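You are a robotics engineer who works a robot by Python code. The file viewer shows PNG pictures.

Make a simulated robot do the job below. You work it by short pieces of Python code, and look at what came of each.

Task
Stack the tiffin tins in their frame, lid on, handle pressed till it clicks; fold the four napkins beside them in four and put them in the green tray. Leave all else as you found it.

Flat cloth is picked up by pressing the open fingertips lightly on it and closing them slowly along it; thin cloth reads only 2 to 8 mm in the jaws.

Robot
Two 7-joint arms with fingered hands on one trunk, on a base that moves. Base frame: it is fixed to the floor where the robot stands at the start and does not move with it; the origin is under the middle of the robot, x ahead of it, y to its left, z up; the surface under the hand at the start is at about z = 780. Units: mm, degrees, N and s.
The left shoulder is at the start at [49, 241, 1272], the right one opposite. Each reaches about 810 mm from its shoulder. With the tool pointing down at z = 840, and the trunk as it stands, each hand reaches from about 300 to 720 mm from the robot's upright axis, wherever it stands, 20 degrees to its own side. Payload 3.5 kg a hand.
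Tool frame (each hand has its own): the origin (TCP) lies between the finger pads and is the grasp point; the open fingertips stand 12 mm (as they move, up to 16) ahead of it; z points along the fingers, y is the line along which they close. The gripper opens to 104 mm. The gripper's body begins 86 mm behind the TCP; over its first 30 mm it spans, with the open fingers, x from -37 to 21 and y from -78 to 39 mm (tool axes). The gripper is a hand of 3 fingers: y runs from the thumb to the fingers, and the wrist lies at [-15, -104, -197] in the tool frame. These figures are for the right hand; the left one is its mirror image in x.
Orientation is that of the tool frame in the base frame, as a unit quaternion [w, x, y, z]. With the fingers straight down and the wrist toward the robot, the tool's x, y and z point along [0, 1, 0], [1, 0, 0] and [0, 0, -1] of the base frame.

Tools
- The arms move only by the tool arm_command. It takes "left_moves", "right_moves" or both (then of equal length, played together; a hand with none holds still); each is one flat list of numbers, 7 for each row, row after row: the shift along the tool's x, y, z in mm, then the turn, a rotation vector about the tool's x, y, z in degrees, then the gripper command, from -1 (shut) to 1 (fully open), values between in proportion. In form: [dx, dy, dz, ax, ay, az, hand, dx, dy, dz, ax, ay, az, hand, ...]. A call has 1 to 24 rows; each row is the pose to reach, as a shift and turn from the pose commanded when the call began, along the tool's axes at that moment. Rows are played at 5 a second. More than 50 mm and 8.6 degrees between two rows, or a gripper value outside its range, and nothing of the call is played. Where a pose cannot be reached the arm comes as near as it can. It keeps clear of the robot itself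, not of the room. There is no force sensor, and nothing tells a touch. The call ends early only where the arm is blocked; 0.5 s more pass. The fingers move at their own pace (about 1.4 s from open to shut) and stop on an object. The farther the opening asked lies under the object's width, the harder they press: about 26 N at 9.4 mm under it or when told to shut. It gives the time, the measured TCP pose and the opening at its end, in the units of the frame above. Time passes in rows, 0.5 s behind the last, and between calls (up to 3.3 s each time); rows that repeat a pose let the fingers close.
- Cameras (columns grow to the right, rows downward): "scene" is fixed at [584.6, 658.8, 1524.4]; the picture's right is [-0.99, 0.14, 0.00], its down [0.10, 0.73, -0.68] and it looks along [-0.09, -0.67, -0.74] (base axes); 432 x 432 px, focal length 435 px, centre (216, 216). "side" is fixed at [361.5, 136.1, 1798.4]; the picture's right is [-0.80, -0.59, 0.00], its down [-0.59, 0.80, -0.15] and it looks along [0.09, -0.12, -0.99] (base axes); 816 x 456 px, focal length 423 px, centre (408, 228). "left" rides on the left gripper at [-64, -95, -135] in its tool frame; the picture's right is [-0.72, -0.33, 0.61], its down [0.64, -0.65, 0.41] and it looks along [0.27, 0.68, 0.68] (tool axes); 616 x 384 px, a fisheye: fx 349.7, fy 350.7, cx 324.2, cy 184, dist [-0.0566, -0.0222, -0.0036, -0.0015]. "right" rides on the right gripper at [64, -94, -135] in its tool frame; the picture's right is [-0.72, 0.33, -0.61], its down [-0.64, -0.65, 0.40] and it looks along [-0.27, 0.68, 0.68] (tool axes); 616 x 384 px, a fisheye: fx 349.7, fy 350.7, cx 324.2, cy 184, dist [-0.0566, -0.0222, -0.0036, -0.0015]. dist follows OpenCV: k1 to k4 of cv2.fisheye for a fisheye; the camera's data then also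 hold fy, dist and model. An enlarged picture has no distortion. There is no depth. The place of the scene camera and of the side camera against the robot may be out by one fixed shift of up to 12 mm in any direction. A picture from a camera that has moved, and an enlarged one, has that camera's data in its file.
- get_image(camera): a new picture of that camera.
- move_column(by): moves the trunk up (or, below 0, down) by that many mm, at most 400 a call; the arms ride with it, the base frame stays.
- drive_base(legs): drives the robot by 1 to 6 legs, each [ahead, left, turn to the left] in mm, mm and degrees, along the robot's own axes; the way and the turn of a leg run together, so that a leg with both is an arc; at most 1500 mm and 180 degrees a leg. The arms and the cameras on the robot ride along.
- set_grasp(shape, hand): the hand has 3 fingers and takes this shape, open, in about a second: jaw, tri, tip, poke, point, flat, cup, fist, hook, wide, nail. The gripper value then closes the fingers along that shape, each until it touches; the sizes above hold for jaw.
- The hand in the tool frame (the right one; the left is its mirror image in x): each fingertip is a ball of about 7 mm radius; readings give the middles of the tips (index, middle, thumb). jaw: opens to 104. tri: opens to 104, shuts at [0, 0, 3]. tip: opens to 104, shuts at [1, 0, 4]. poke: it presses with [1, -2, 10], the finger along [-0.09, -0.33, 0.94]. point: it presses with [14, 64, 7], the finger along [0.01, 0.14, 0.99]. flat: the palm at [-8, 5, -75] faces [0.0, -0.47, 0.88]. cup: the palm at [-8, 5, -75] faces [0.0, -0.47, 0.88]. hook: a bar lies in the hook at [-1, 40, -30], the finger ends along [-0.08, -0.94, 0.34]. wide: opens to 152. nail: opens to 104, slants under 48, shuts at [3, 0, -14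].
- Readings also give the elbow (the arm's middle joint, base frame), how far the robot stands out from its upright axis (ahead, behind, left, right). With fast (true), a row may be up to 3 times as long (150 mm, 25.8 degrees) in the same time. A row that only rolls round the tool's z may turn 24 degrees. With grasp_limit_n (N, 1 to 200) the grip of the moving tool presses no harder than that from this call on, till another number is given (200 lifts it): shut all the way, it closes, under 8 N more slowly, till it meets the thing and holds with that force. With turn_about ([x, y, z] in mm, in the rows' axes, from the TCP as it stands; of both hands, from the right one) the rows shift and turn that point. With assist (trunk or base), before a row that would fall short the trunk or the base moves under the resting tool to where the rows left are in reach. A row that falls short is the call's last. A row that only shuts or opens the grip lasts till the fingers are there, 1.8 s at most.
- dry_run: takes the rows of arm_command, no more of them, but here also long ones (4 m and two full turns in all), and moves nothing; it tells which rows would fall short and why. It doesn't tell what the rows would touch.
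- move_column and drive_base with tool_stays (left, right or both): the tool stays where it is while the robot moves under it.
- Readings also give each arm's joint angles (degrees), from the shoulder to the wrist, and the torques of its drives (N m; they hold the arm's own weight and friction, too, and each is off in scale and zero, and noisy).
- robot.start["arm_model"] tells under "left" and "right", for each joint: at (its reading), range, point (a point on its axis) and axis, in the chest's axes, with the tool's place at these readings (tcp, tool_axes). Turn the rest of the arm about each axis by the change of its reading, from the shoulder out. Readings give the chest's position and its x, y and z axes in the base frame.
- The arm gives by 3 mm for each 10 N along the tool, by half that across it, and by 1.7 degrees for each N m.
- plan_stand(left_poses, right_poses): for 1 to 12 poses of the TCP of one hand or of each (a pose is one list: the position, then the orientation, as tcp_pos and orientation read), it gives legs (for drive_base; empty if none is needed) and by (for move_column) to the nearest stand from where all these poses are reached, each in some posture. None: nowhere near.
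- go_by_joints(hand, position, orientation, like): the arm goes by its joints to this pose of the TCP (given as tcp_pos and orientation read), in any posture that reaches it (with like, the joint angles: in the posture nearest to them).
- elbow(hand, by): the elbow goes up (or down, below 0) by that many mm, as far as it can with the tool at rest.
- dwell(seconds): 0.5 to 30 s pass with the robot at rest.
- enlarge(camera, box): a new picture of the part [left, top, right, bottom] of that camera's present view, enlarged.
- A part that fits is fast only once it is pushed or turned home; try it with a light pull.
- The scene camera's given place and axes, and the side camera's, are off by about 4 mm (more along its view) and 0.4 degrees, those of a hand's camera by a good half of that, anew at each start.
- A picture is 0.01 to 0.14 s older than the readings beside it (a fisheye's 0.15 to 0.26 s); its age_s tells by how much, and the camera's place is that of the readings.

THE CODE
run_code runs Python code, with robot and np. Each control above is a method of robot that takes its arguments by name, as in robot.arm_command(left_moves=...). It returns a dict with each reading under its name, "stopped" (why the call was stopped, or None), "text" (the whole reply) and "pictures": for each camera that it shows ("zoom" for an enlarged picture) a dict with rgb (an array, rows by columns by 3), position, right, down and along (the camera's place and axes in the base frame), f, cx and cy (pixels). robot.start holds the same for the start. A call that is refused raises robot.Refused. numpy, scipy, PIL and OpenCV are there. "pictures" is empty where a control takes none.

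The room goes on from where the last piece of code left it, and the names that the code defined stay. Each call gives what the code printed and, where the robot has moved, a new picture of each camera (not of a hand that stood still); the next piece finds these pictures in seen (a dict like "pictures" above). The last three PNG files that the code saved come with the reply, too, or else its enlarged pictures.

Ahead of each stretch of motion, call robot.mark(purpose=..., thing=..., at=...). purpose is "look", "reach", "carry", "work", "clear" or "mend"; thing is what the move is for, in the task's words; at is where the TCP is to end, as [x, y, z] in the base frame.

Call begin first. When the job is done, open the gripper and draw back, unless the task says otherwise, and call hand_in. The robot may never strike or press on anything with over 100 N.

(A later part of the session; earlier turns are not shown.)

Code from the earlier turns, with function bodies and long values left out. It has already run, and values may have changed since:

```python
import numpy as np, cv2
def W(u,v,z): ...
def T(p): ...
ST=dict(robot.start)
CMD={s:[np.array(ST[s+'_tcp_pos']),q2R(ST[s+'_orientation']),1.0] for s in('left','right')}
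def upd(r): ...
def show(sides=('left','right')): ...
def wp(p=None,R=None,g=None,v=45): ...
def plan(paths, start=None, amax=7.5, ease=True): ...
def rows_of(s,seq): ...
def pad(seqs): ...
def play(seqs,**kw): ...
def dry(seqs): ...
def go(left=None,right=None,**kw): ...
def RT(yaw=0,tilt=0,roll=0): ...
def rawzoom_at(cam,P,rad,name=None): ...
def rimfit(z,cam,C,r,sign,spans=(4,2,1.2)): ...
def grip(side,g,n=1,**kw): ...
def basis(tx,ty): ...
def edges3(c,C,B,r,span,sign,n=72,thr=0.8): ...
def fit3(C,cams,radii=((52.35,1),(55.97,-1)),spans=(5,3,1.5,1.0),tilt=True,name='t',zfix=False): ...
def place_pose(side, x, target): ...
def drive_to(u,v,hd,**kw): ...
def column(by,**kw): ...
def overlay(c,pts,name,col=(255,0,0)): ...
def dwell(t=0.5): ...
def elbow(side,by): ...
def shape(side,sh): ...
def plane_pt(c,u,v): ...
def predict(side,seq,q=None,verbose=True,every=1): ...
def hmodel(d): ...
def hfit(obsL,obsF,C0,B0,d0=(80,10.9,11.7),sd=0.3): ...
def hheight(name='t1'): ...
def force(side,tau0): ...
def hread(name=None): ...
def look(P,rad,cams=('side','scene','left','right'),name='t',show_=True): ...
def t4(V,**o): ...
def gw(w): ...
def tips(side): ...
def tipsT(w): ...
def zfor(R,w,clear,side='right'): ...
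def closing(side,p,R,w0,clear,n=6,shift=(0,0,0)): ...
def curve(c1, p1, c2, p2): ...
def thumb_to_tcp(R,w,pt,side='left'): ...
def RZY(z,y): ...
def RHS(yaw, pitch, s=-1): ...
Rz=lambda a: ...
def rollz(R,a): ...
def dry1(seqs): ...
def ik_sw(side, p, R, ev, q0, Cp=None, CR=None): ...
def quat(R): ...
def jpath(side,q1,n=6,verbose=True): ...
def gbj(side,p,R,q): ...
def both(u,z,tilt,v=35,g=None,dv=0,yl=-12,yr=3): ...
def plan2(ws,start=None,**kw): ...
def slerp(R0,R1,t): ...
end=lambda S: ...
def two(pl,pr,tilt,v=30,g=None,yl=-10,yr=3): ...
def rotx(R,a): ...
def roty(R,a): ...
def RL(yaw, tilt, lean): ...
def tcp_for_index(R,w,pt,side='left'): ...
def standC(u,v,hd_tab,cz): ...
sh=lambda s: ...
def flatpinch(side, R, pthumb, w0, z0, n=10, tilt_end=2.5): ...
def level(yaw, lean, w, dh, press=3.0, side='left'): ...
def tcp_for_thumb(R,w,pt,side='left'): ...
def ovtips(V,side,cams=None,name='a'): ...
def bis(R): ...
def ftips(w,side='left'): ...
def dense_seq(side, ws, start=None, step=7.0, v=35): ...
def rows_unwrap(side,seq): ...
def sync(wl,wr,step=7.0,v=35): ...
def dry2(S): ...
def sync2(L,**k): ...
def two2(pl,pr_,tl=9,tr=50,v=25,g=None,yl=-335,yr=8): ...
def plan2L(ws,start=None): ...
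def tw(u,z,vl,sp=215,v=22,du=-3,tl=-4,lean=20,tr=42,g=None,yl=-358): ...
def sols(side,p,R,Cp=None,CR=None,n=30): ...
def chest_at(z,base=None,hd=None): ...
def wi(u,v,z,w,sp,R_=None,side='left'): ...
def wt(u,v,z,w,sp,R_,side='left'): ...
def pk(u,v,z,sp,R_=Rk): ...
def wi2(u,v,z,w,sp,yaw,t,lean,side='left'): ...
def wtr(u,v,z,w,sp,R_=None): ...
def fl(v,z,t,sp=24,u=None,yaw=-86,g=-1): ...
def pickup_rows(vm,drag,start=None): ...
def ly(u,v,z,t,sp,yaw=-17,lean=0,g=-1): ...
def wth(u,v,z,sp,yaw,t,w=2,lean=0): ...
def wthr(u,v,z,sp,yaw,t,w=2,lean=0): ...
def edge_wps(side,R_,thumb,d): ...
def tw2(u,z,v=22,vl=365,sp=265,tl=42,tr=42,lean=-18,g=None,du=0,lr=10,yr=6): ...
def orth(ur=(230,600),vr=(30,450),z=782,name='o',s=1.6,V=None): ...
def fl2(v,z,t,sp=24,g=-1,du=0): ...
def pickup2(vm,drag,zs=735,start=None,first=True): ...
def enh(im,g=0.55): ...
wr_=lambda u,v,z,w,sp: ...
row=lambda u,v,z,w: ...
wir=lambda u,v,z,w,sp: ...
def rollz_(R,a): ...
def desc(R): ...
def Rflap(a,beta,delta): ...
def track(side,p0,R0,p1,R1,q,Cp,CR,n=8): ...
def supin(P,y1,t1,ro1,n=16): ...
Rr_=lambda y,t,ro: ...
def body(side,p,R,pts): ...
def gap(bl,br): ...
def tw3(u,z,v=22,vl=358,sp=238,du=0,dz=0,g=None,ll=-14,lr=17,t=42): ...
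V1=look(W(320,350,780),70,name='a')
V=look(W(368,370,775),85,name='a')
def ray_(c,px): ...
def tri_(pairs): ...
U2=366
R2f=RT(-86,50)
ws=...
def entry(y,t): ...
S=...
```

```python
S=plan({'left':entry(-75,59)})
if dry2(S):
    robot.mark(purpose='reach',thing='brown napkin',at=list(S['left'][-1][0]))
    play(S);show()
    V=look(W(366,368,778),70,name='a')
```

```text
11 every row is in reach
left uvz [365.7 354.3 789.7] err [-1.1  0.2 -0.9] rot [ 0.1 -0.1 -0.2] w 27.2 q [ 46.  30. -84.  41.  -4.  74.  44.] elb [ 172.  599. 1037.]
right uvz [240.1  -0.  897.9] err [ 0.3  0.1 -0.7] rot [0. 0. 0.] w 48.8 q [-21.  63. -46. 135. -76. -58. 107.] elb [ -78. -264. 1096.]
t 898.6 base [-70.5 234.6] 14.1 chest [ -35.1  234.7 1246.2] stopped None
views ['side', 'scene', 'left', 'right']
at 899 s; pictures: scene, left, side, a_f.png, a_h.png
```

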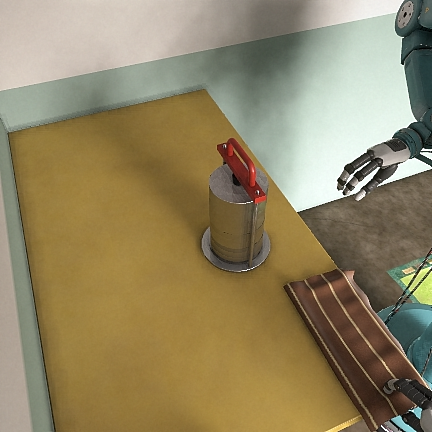

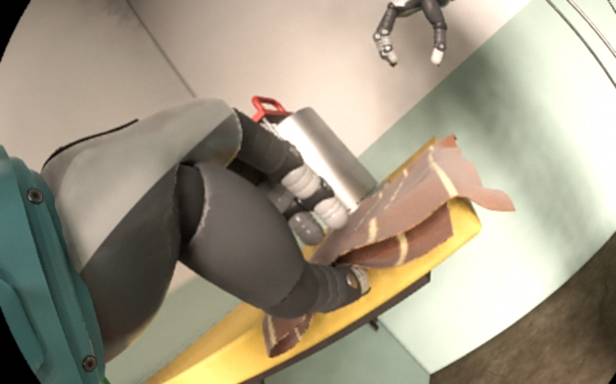

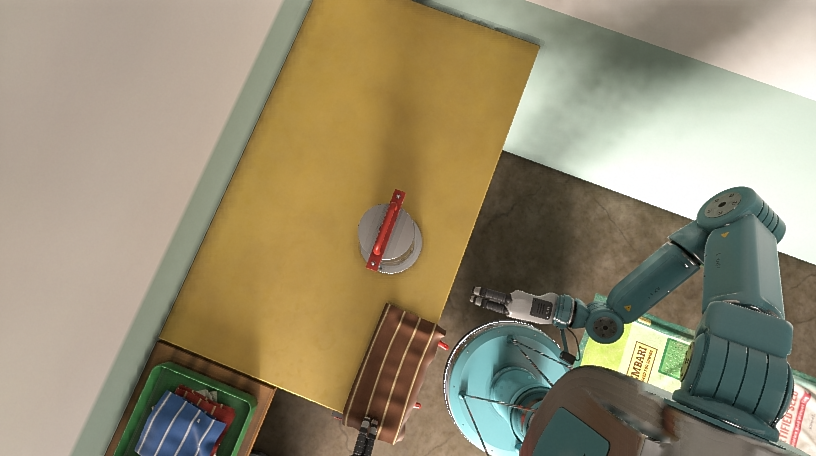

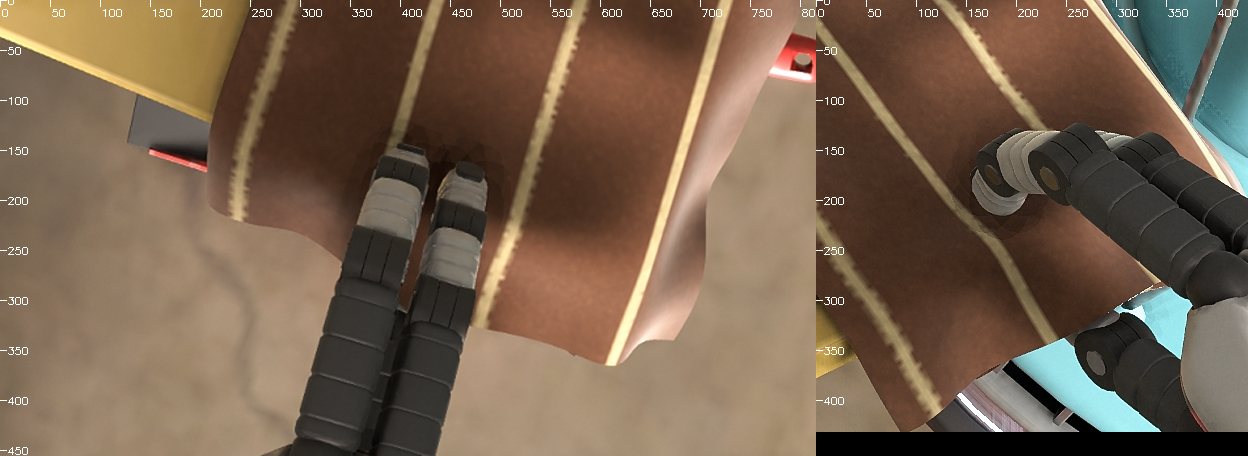

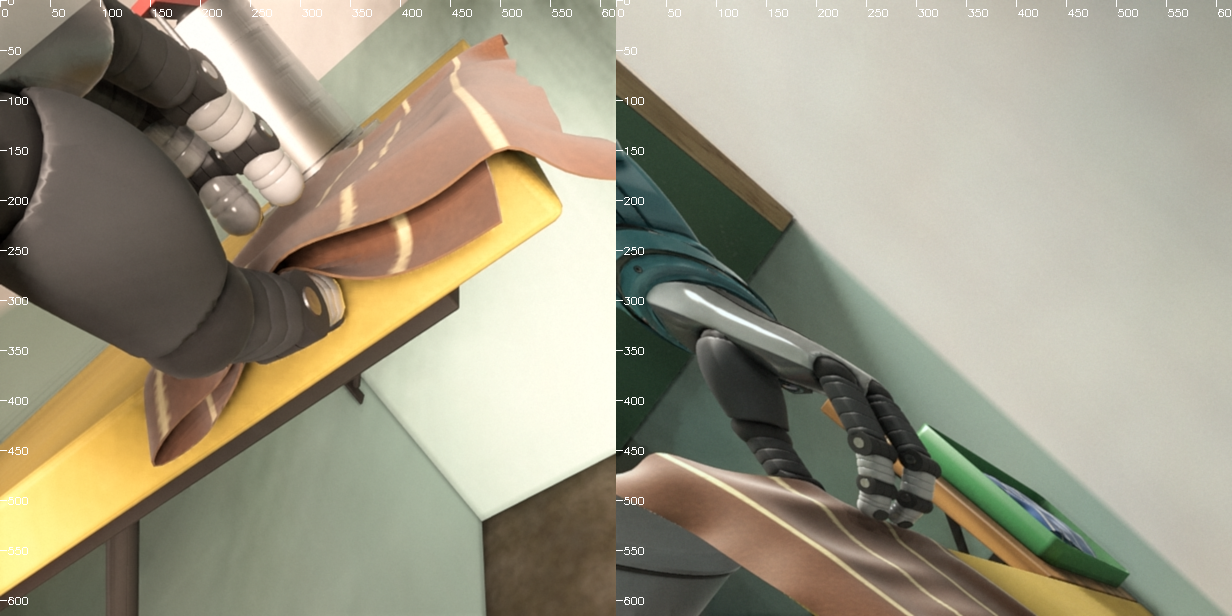

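```python
rows=[(tcp_for_thumb(R2f,w,W(U2,v,z),'left'),R2f,gw(w)) for w,v,z in[(15,363.5,775.5),(6,362.5,777.5),(0,362,778.5),(0,362,778.5)]]
robot.mark(purpose='reach',thing='brown napkin',at=list(rows[-1][0]))
play({'left':rows},grasp_limit_n=12);show()
V=look(W(366,368,778),70,name='a',cams=('left','scene'))
```

```text
left uvz [365.8 359.8 786. ] err [-0.4  0.6 -0.6] rot [-0.  -0.2 -0.2] w 0.0 q [ 46.  29. -84.  38.  -4.  76.  44.] elb [ 174.  593. 1035.]
right uvz [239.9   0.1 898. ] err [ 0.2  0.3 -0.6] rot [0. 0. 0.] w 48.8 q [-21.  63. -46. 135. -76. -58. 107.] elb [ -78. -264. 1096.]
t 900.4 base [-70.5 234.6] 14.1 chest [ -35.4  234.9 1246.3] stopped None
views ['left', 'scene']
at 901 s; pictures: scene, left, side, a_f.png, a_h.png
```

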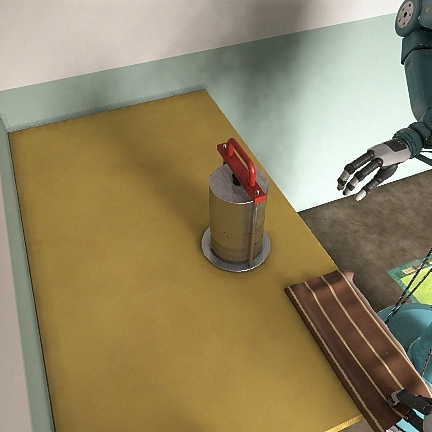

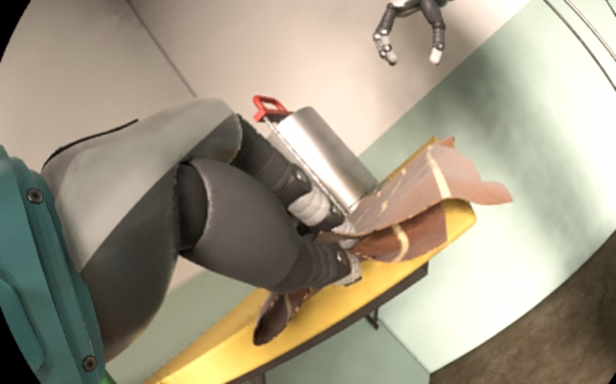

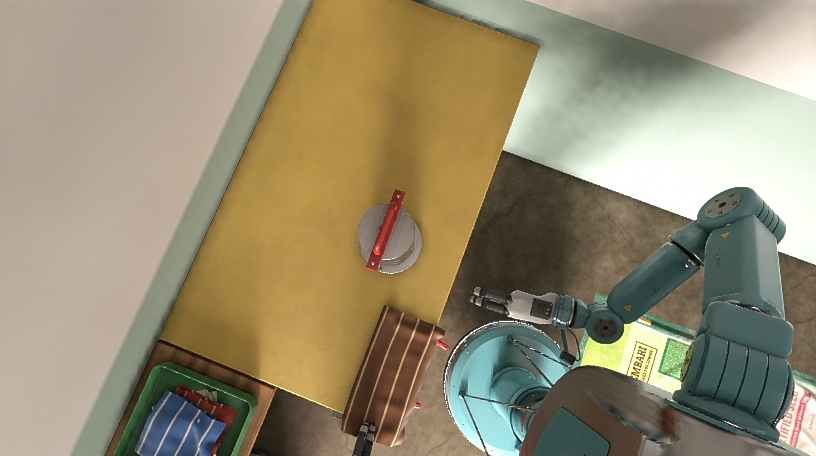

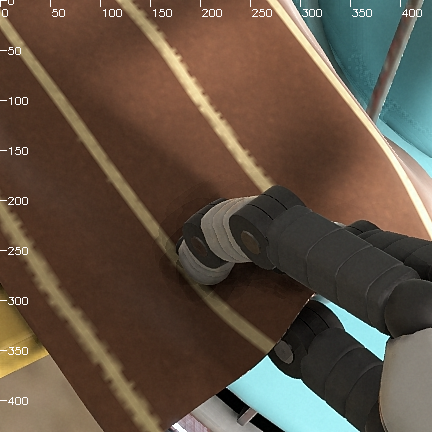

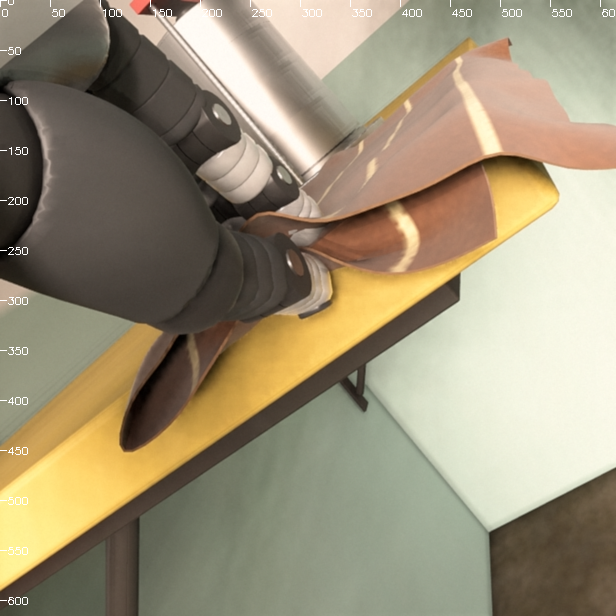

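```python
V=look(W(366,364,784),32,name='a',cams=('left','scene','side','right'))
print(T(np.array(ST['left_fingertips'])) if 'left_fingertips' in ST else [k for k in ST])
```

```text
views ['left', 'scene', 'side', 'right']
[[ -5.1   8.1   5.3]
 [ 12.4   3.    4.9]
 [ -2.1 -12.1   4.1]]
at 901 s; pictures: a_f.png, a_h.png
```

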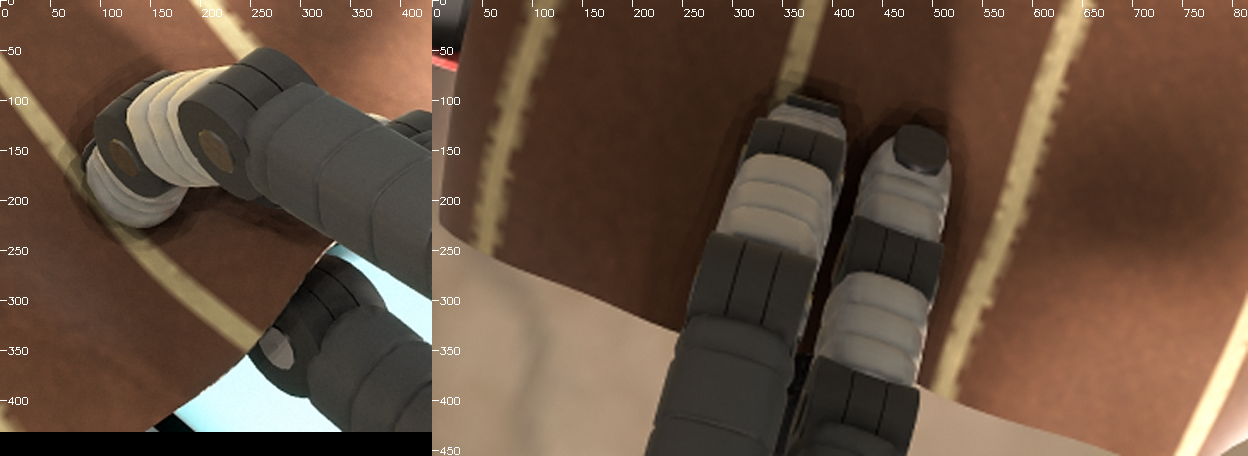

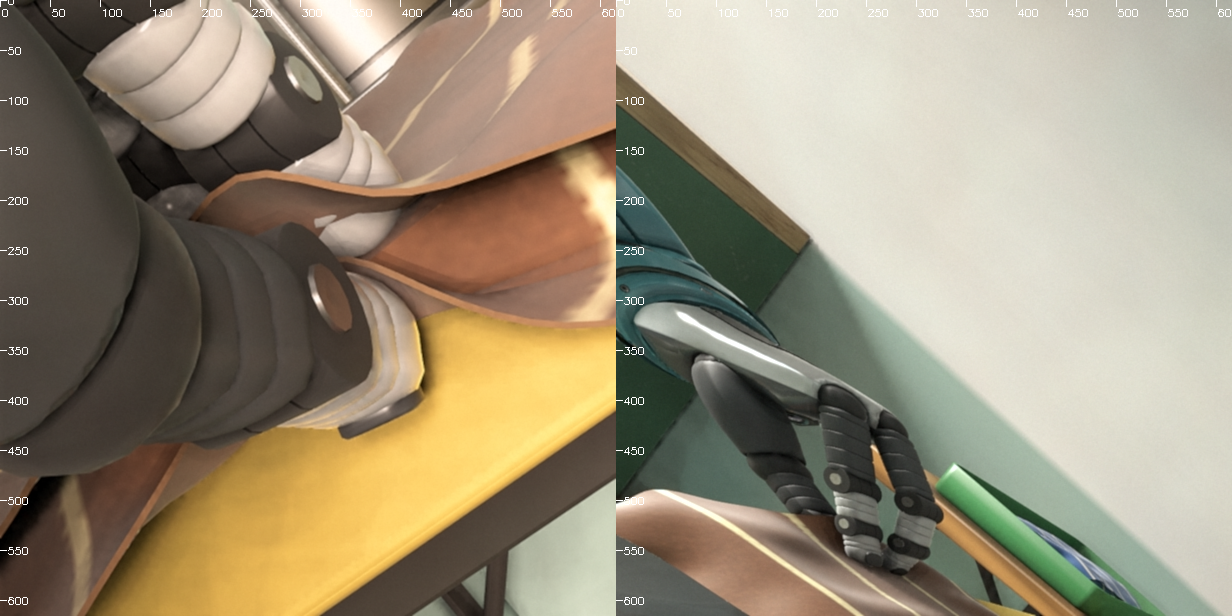

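```python
p0,R0,g0=CMD['left']
ws=[wp(p0+4*R0[:,1],R0,-1,6),fl(350,810,47,14),fl(326,842,40),fl(284,874,28),fl(230,887,16),fl(174,870,4),fl(142,838,-8,18)]
S=plan({'left':ws})
if dry2(S):
    pr=predict('left',S['left'],verbose=False);print(min(p[4] for p in pr))
    robot.mark(purpose='work',thing='brown napkin',at=list(S['left'][-1][0]))
    play(S);show()
    V=orth((250,480),(40,330),784,s=2.4)
    V=look(W(366,160,810),110,name='a',cams=('left','right'))
```

```text
15 every row is in reach
167.0931675198858
left uvz [364.4 141.1 836.7] err [-1.6 -0.9 -1.3] rot [ 0.1 -0.1 -0.4] w 0.0 q [ 101.  -13. -146.   72.  -20.   16.  127.] elb [ 279.  384. 1250.]
right uvz [240.    0.1 897.9] err [ 0.3  0.2 -0.7] rot [0. 0. 0.] w 48.8 q [-21.  63. -47. 135. -76. -58. 107.] elb [ -78. -264. 1096.]
t 904.5 base [-70.5 234.6] 14.1 chest [ -35.2  234.5 1246.5] stopped None
views ['left', 'right']
at 905 s; pictures: scene, left, side, o.png, a_h.png
```

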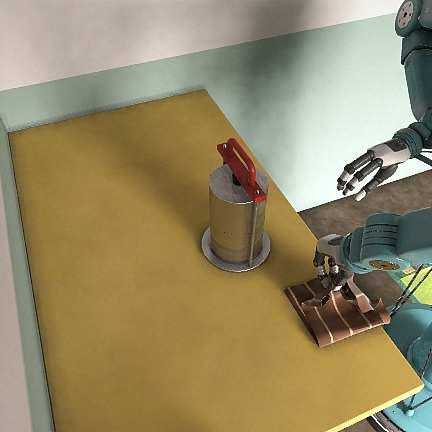

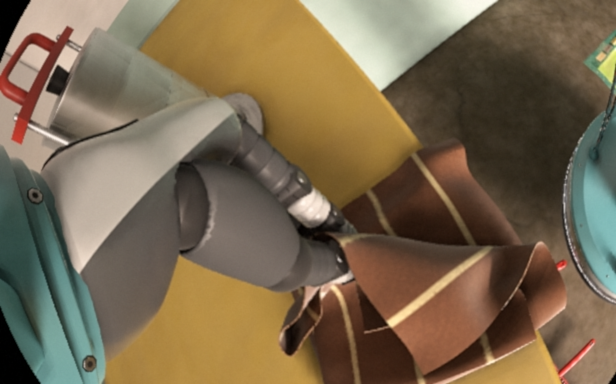

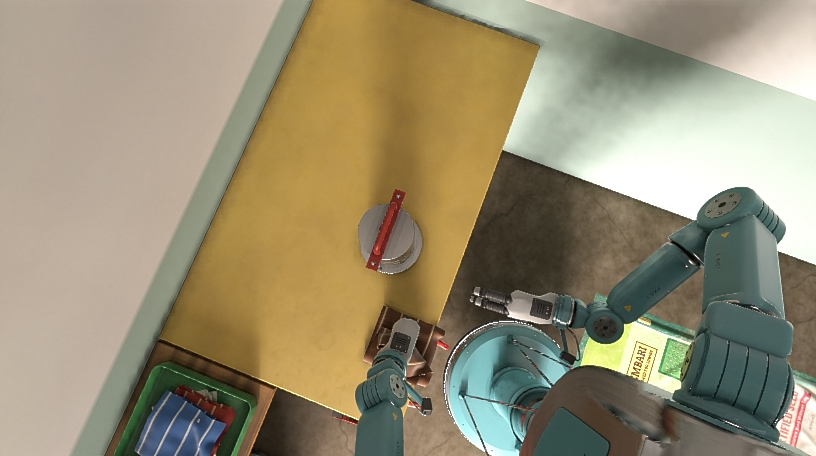

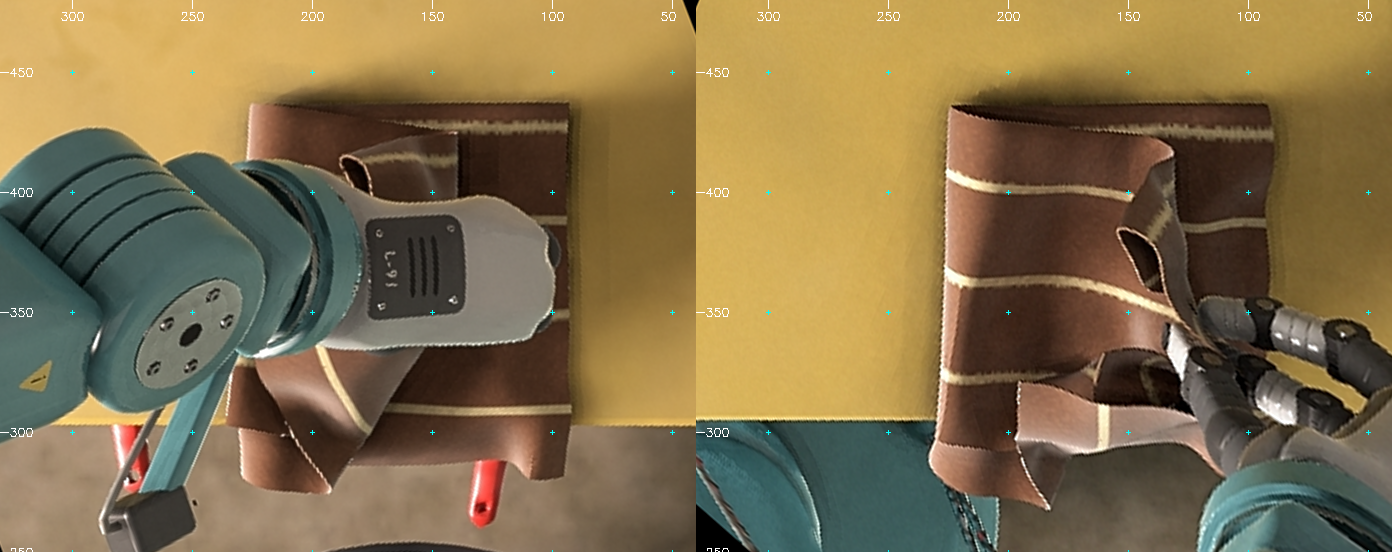

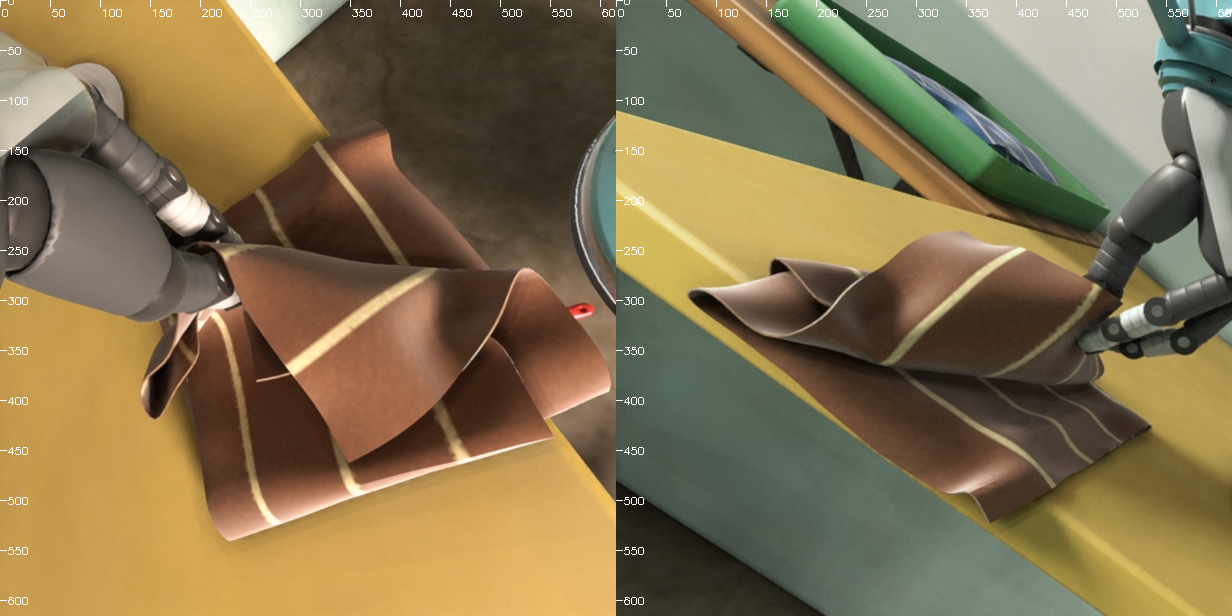

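```python
for tt_ in(-30,-40,-50,-60):
    ws=[fl(132,832,(tt_-8)/2,18),fl(124,822,tt_,14),fl(121,813,tt_,8)]
    S=plan({'left':ws});print(tt_,end=' ');dry2(S)
    pr=predict('left',S['left'][-1:],verbose=True)
```

```text
-30 6 every row is in reach
l 0 [366. 121. 813.] e 0.0 mg 0 elb [ 231.  327. 1138.] wr [ 382.  114. 1036.] frame 137 [  74.  -23. -107.   33.  -91.   63.  154.]
-40 7 left hand would fall short: row 5, 6, 7 (row 5: joint 2 at its end (1 is at the shoulder); short by 5.0 mm and 6.0 degrees; the last pose is in reach with the trunk moved by -150.0 mm; with assist the robot looks for a place from which the rows are i
l 0 [366. 121. 813.] e 21.1 mg 0 elb [ 221.  326. 1119.] wr [ 368.  101. 1038.] frame 135 [  67.  -23.  -90.   35. -116.   74.  157.]
-50 8 left hand would fall short: row 5, 6, 7, 8 (row 5: joint 2 at its end (1 is at the shoulder); short by 2.0 mm and 7.0 degrees; no clear posture reaches the last pose from here; it does with the base 71.0 mm ahead and -71.0 to the left; it does with t
l 0 [366. 121. 813.] e 44.3 mg 0 elb [ 220.  326. 1116.] wr [ 355.   93. 1039.] frame 136 [  67.  -23.  -90.   38. -121.   79.  160.]
-60 10 left hand would fall short: row 5, 6, 7, 8, 9, 10 (row 5: joint 2 at its end (1 is at the shoulder); short by 2.0 mm and 5.0 degrees; no clear posture reaches the last pose from here; it does with the base 0.0 mm ahead and -100.0 to the left and the 
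l 0 [366. 121. 813.] e 68.1 mg 0 elb [ 217.  326. 1112.] wr [ 344.   88. 1037.] frame 139 [  66.  -23.  -90.   40. -126.   84.  162.]
at 905 s; pictures: scene, side
```

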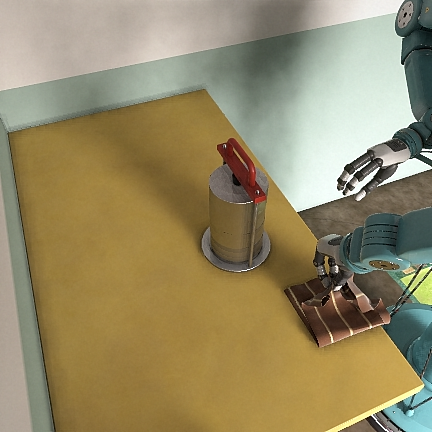

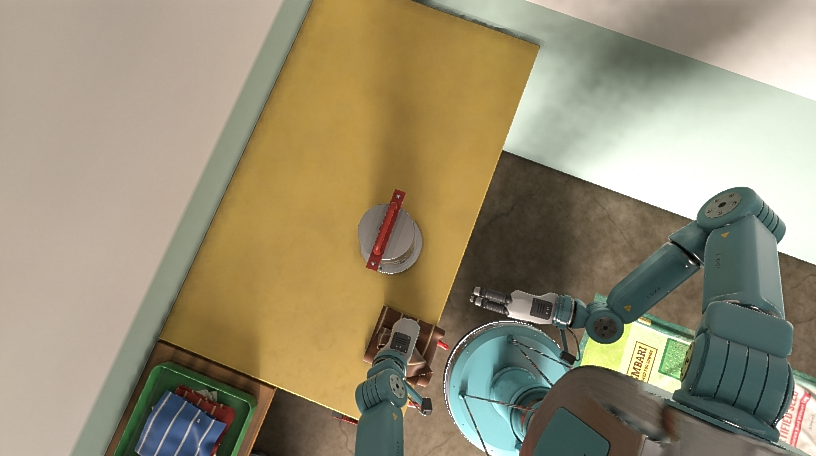

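```python
show()
for tt_,le,yw in[(-40,-10,-86),(-40,10,-86),(-40,-18,-86),(-40,18,-86),(-40,0,-70),(-40,0,-100)]:
    Rm_=RL((yw-86)/2,(tt_-8)/2,le/2);Re=RL(yw,tt_,le)
    ws=[wp(W(U2,132,832),Rm_,-1,18),wp(W(U2,124,822),Re,-1,14),wp(W(U2,121,813),Re,-1,8)]
    S=plan({'left':ws});print(tt_,le,yw,'wrist',T(W(U2,121,813)+Re@np.array([15,-104,-197])).round(),end=' ');dry2(S)
```

```text
left uvz [364.4 141.1 836.7] err [-1.6 -0.9 -1.3] rot [ 0.1 -0.1 -0.4] w 0.0 q [ 101.  -13. -146.   72.  -20.   16.  127.] elb [ 279.  384. 1250.]
right uvz [240.    0.1 897.9] err [ 0.3  0.2 -0.7] rot [0. 0. 0.] w 48.8 q [-21.  63. -47. 135. -76. -58. 107.] elb [ -78. -264. 1096.]
t 904.5 base [-70.5 234.6] 14.1 chest [ -35.2  234.5 1246.5] stopped None
-40 -10 -86 wrist [ 418.   81. 1026.] 7 left hand would fall short: row 5, 6, 7 (row 5: joint 2 at its end (1 is at the shoulder); short by 7.0 mm and 9.0 degrees; the last pose is in reach with the trunk moved by -200.0 mm; with assist the robot looks for a place from which the rows are i
-40 10 -86 wrist [ 350.   73. 1030.] 7 left hand would fall short: row 6, 7 (row 6: joint 2 at its end (1 is at the shoulder); short by 10.0 mm and 3.0 degrees; the last pose is in reach with the trunk moved by -100.0 mm; with assist the robot looks for a place from which the rows are in 
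-40 -18 -86 wrist [ 444.   89. 1020.] 8 left hand would fall short: row 5, 6, 7, 8 (row 5: joint 2 at its end (1 is at the shoulder); short by 3.0 mm and 8.0 degrees; the last pose is in reach with the trunk moved by -250.0 mm; with assist the robot looks for a place from which the rows ar
-40 18 -86 wrist [ 323.   74. 1027.] 8 left hand would fall short: row 8 (row 8: joint 2 at its end (1 is at the shoulder); short by 4.0 mm and 0.0 degrees; the last pose is in reach with the trunk moved by -50.0 mm; with assist the robot looks for a place from which the rows are in reach
-40 0 -70 wrist [ 396.   82. 1031.] 8 left hand would fall short: row 6, 7, 8 (row 6: joint 2 at its end (1 is at the shoulder); short by 7.0 mm and 7.0 degrees; the last pose is in reach with the trunk moved by -150.0 mm; with assist the robot looks for a place from which the rows are i
-40 0 -100 wrist [ 373.   72. 1031.] 7 left hand would fall short: row 5, 6, 7 (row 5: joint 2 at its end (1 is at the shoulder); short by 4.0 mm and 6.0 degrees; the last pose is in reach with the trunk moved by -150.0 mm; with assist the robot looks for a place from which the rows are i
at 905 s; pictures: scene, side
```

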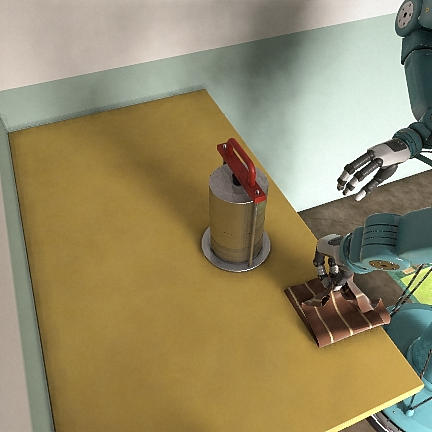

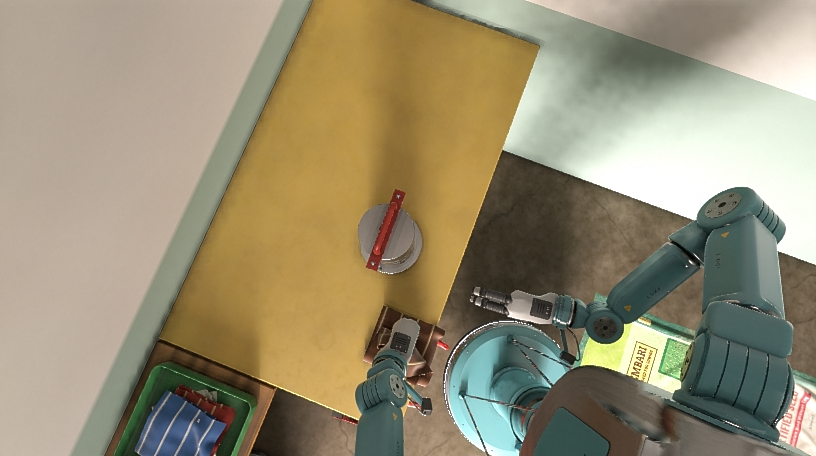

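```python
ok=False
for tt_ in(-30,-28,-26,-24):
    ws=[fl(127,833,(tt_-8)/2,16),fl(114,823,tt_,12),fl(109,810,tt_,8)]
    S=plan({'left':ws});print(tt_,end=' ')
    if dry2(S): ok=True;break
if ok:
    robot.mark(purpose='work',thing='brown napkin',at=list(S['left'][-1][0]))
    play(S);show()
    V=orth((250,480),(40,330),784,s=2.4)
    V=look(W(366,150,800),115,name='a',cams=('left','right'))
```

```text
-30 6 left hand would fall short: row 4, 5, 6 (row 4: joint 2 at its end (1 is at the shoulder); short by 5.0 mm and 1.0 degrees; the last pose is in reach with the trunk moved by -100.0 mm; with assist the robot looks for a place from which the rows are i
-28 6 every row is in reach
left uvz [363.8 110.  809. ] err [-2.2  1.  -1. ] rot [ 0.  -0.1 -0.6] w 0.0 q [  67.  -24.  -90.   31. -110.   66.  151.] elb [ 220.  324. 1119.]
right uvz [240.    0.2 897.8] err [ 0.3  0.3 -0.8] rot [0. 0. 0.] w 48.8 q [-21.  63. -47. 134. -76. -58. 107.] elb [ -78. -264. 1096.]
t 906.4 base [-70.5 234.6] 14.1 chest [ -35.3  234.6 1247.1] stopped None
views ['left', 'right']
at 907 s; pictures: scene, left, side, o.png, a_h.png
```

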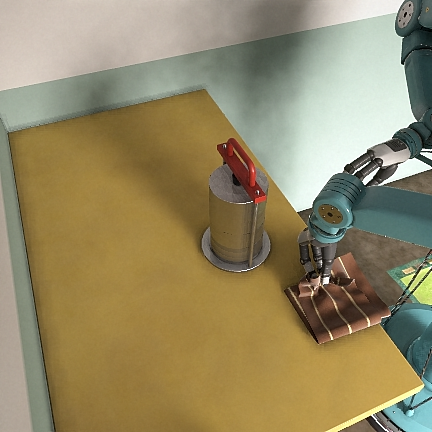

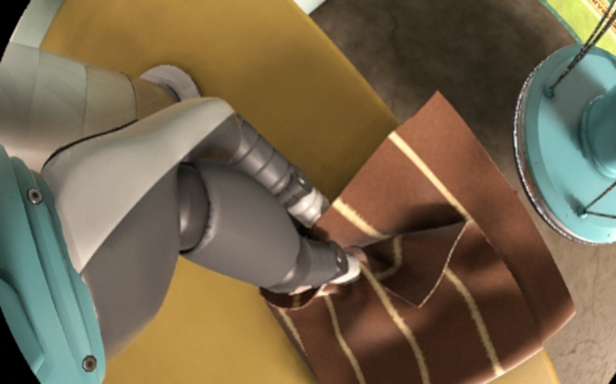

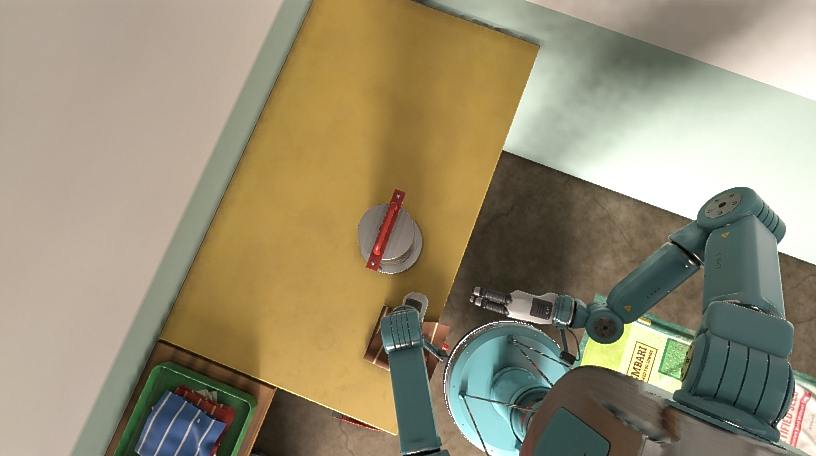

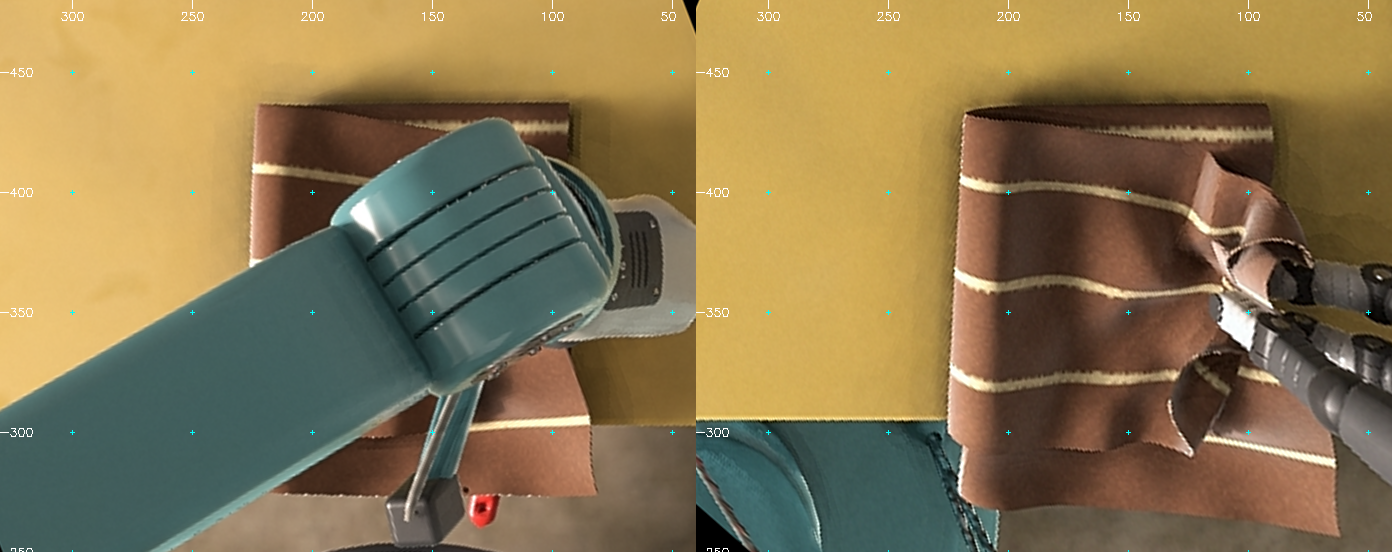

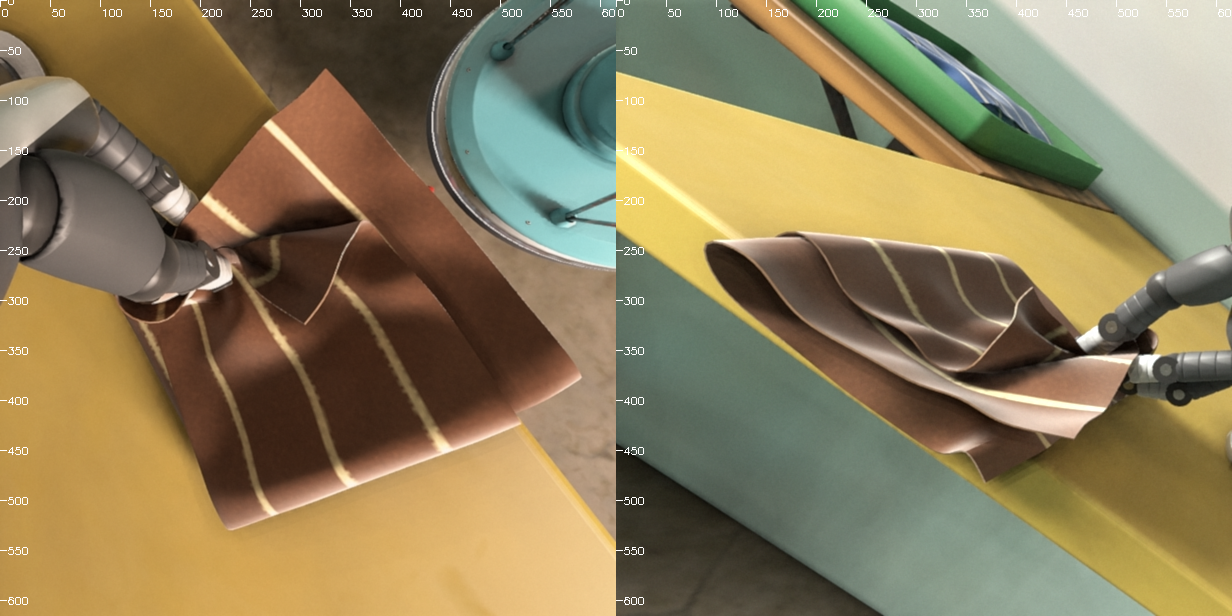

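```python
print(t4(V,left=(305,323),right=(1030-616,288)), t4(V,left=(362,222),right=(982-616,358)))
p0,R0,g0=CMD['left'];print(T(p0+ftips(0)@R0.T).round())
ws=[wt(U2,114,808,16,5,RT(-86,-22)),wt(U2-1,109,805,36,6,RT(-88,-10))]
S=plan({'left':ws},ease=False);S['left'].append(S['left'][-1])
for p,R,g in S['left']:
    w=(g+1)*52;print(T(p+ftips(w)@R.T).round().tolist(),round(w))
if dry2(S):
    robot.mark(purpose='clear',thing='brown napkin',at=list(S['left'][-1][0]))
    play(S);show()
    V=orth((250,480),(40,330),790,s=2.4)
    V=look(W(366,130,800),100,name='a',cams=('left','right'))
```

```text
(array([339.3, 154.9, 827. ]), array([0.3, 0.3])) (array([302.5, 136.9, 803.3]), array([0.4, 0.4]))
[[360. 104. 803.]
 [377. 105. 803.]
 [365. 117. 811.]]
[[361.0, 98.0, 800.0], [378.0, 99.0, 800.0], [366.0, 116.0, 810.0]] 5
[[362.0, 92.0, 797.0], [379.0, 93.0, 797.0], [366.0, 115.0, 809.0]] 11
[[362.0, 85.0, 795.0], [379.0, 86.0, 796.0], [366.0, 114.0, 808.0]] 16
[[362.0, 76.0, 794.0], [379.0, 77.0, 795.0], [366.0, 112.0, 807.0]] 23
[[362.0, 67.0, 794.0], [379.0, 68.0, 794.0], [366.0, 111.0, 807.0]] 30
[[361.0, 59.0, 795.0], [378.0, 59.0, 795.0], [365.0, 109.0, 805.0]] 36
[[361.0, 59.0, 795.0], [378.0, 59.0, 795.0], [365.0, 109.0, 805.0]] 36
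7 every row is in reach
left uvz [364.1  83.3 802.3] err [-1.8  0.4 -1.1] rot [ 0.1 -0.1 -0.2] w 36.4 q [  63.  -12.  -85.   47. -108.   53.  148.] elb [ 233.  379. 1091.]
right uvz [240.    0.1 898. ] err [ 0.3  0.2 -0.6] rot [0. 0. 0.] w 48.8 q [-21.  63. -47. 134. -76. -58. 107.] elb [ -78. -264. 1096.]
t 908.3 base [-70.5 234.6] 14.1 chest [ -35.3  234.7 1247. ] stopped None
views ['left', 'right']
at 908 s; pictures: scene, left, side, o.png, a_h.png
```

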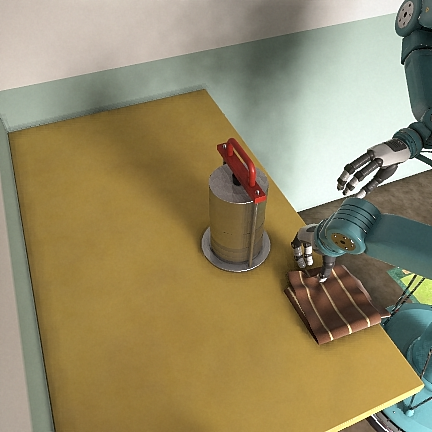

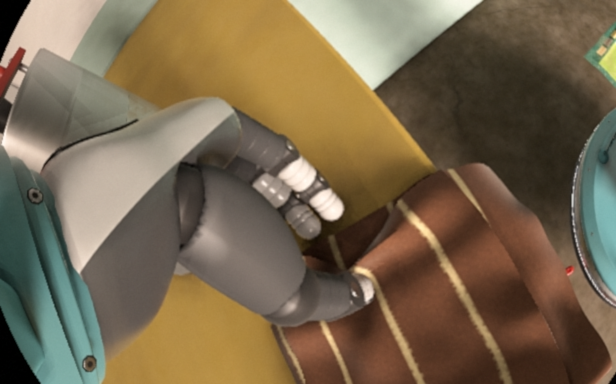

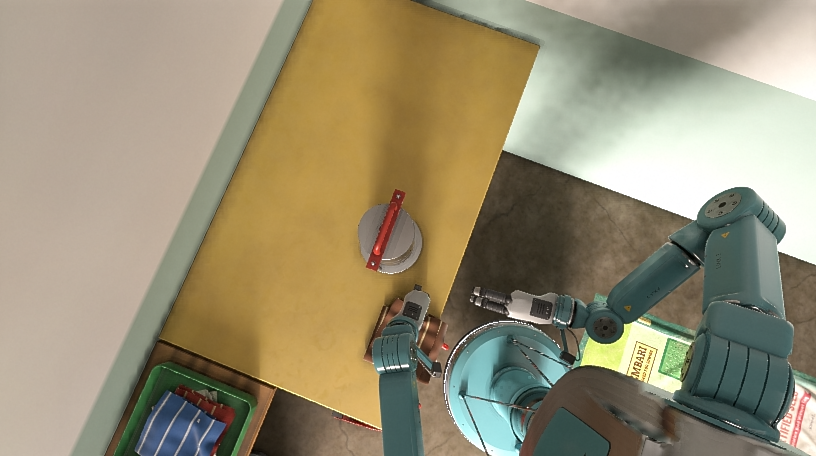

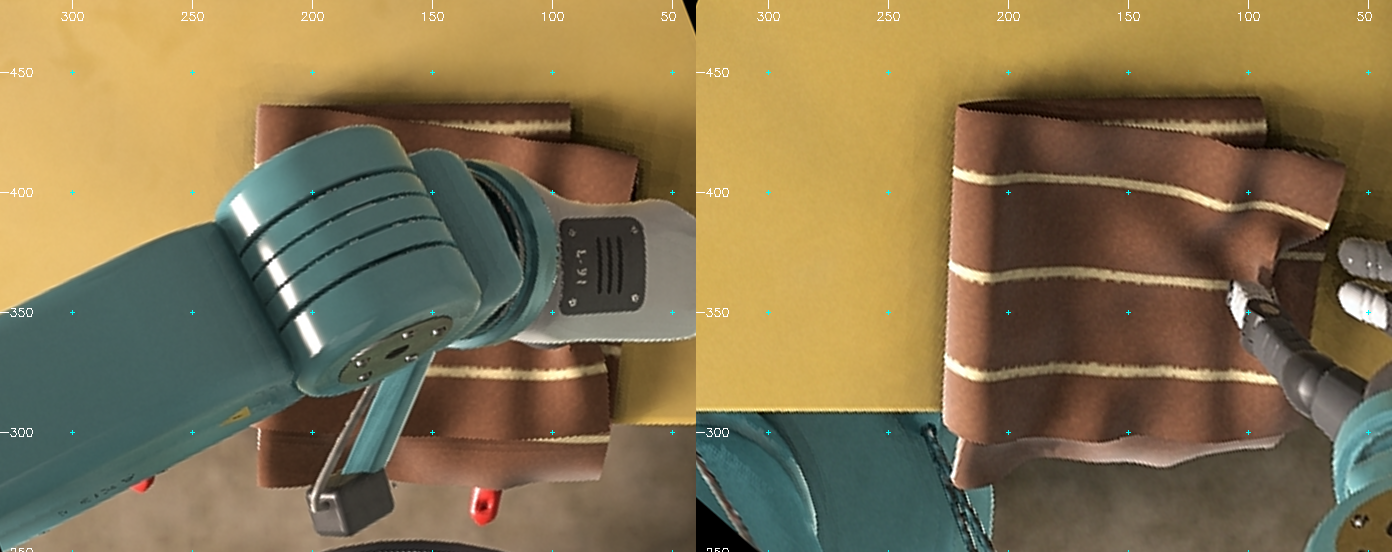

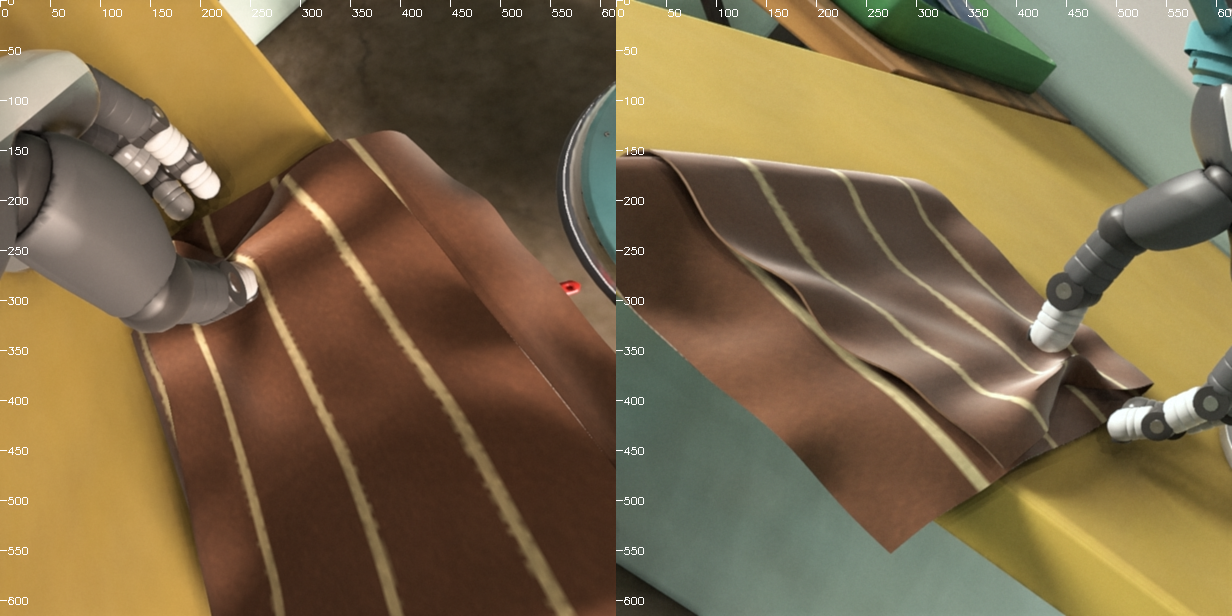

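```python
ws=[wp(W(358,88,835),RT(-84,-2),gw(40),18),wp(W(325,105,872),RT(-70,16),gw(48),35),wp(W(280,130,868),RT(-50,38),gw(58),40)]
S=plan({'left':ws})
pl=predict('left',S['left'],verbose=False);pr=predict('right',[CMD['right']],verbose=False)
br=body('right',CMD['right'][0],CMD['right'][1],pr[0][3])
print([round(gap(body('left',s[0],s[1],p[3]),br)) for s,p in zip(S['left'],pl)],min(p[4] for p in pl))
if dry2(S):
    robot.mark(purpose='clear',thing='brown napkin',at=list(S['left'][-1][0]))
    play(S);show()
    V=orth((250,480),(30,270),788,s=2.8)
    V=look(W(350,145,790),115,name='a',cams=('left','right'))
```

```text
[80, 84, 90, 94, 89, 87, 86, 86, 88, 90] 120.93341538077107
10 every row is in reach
left uvz [278.  130.7 866.8] err [-2.   0.7 -1.2] rot [ 0.  -0.1 -0.4] w 56.2 q [  -6.    5.  -41.  111. -163.   25.  159.] elb [-49. 484. 944.]
right uvz [240.    0.1 897.9] err [ 0.3  0.2 -0.7] rot [0. 0. 0.] w 48.8 q [-21.  63. -47. 135. -76. -58. 107.] elb [ -78. -264. 1096.]
t 910.9 base [-70.5 234.6] 14.1 chest [ -35.1  234.6 1246.5] stopped None
views ['left', 'right']
at 911 s; pictures: scene, left, side, o.png, a_h.png
```

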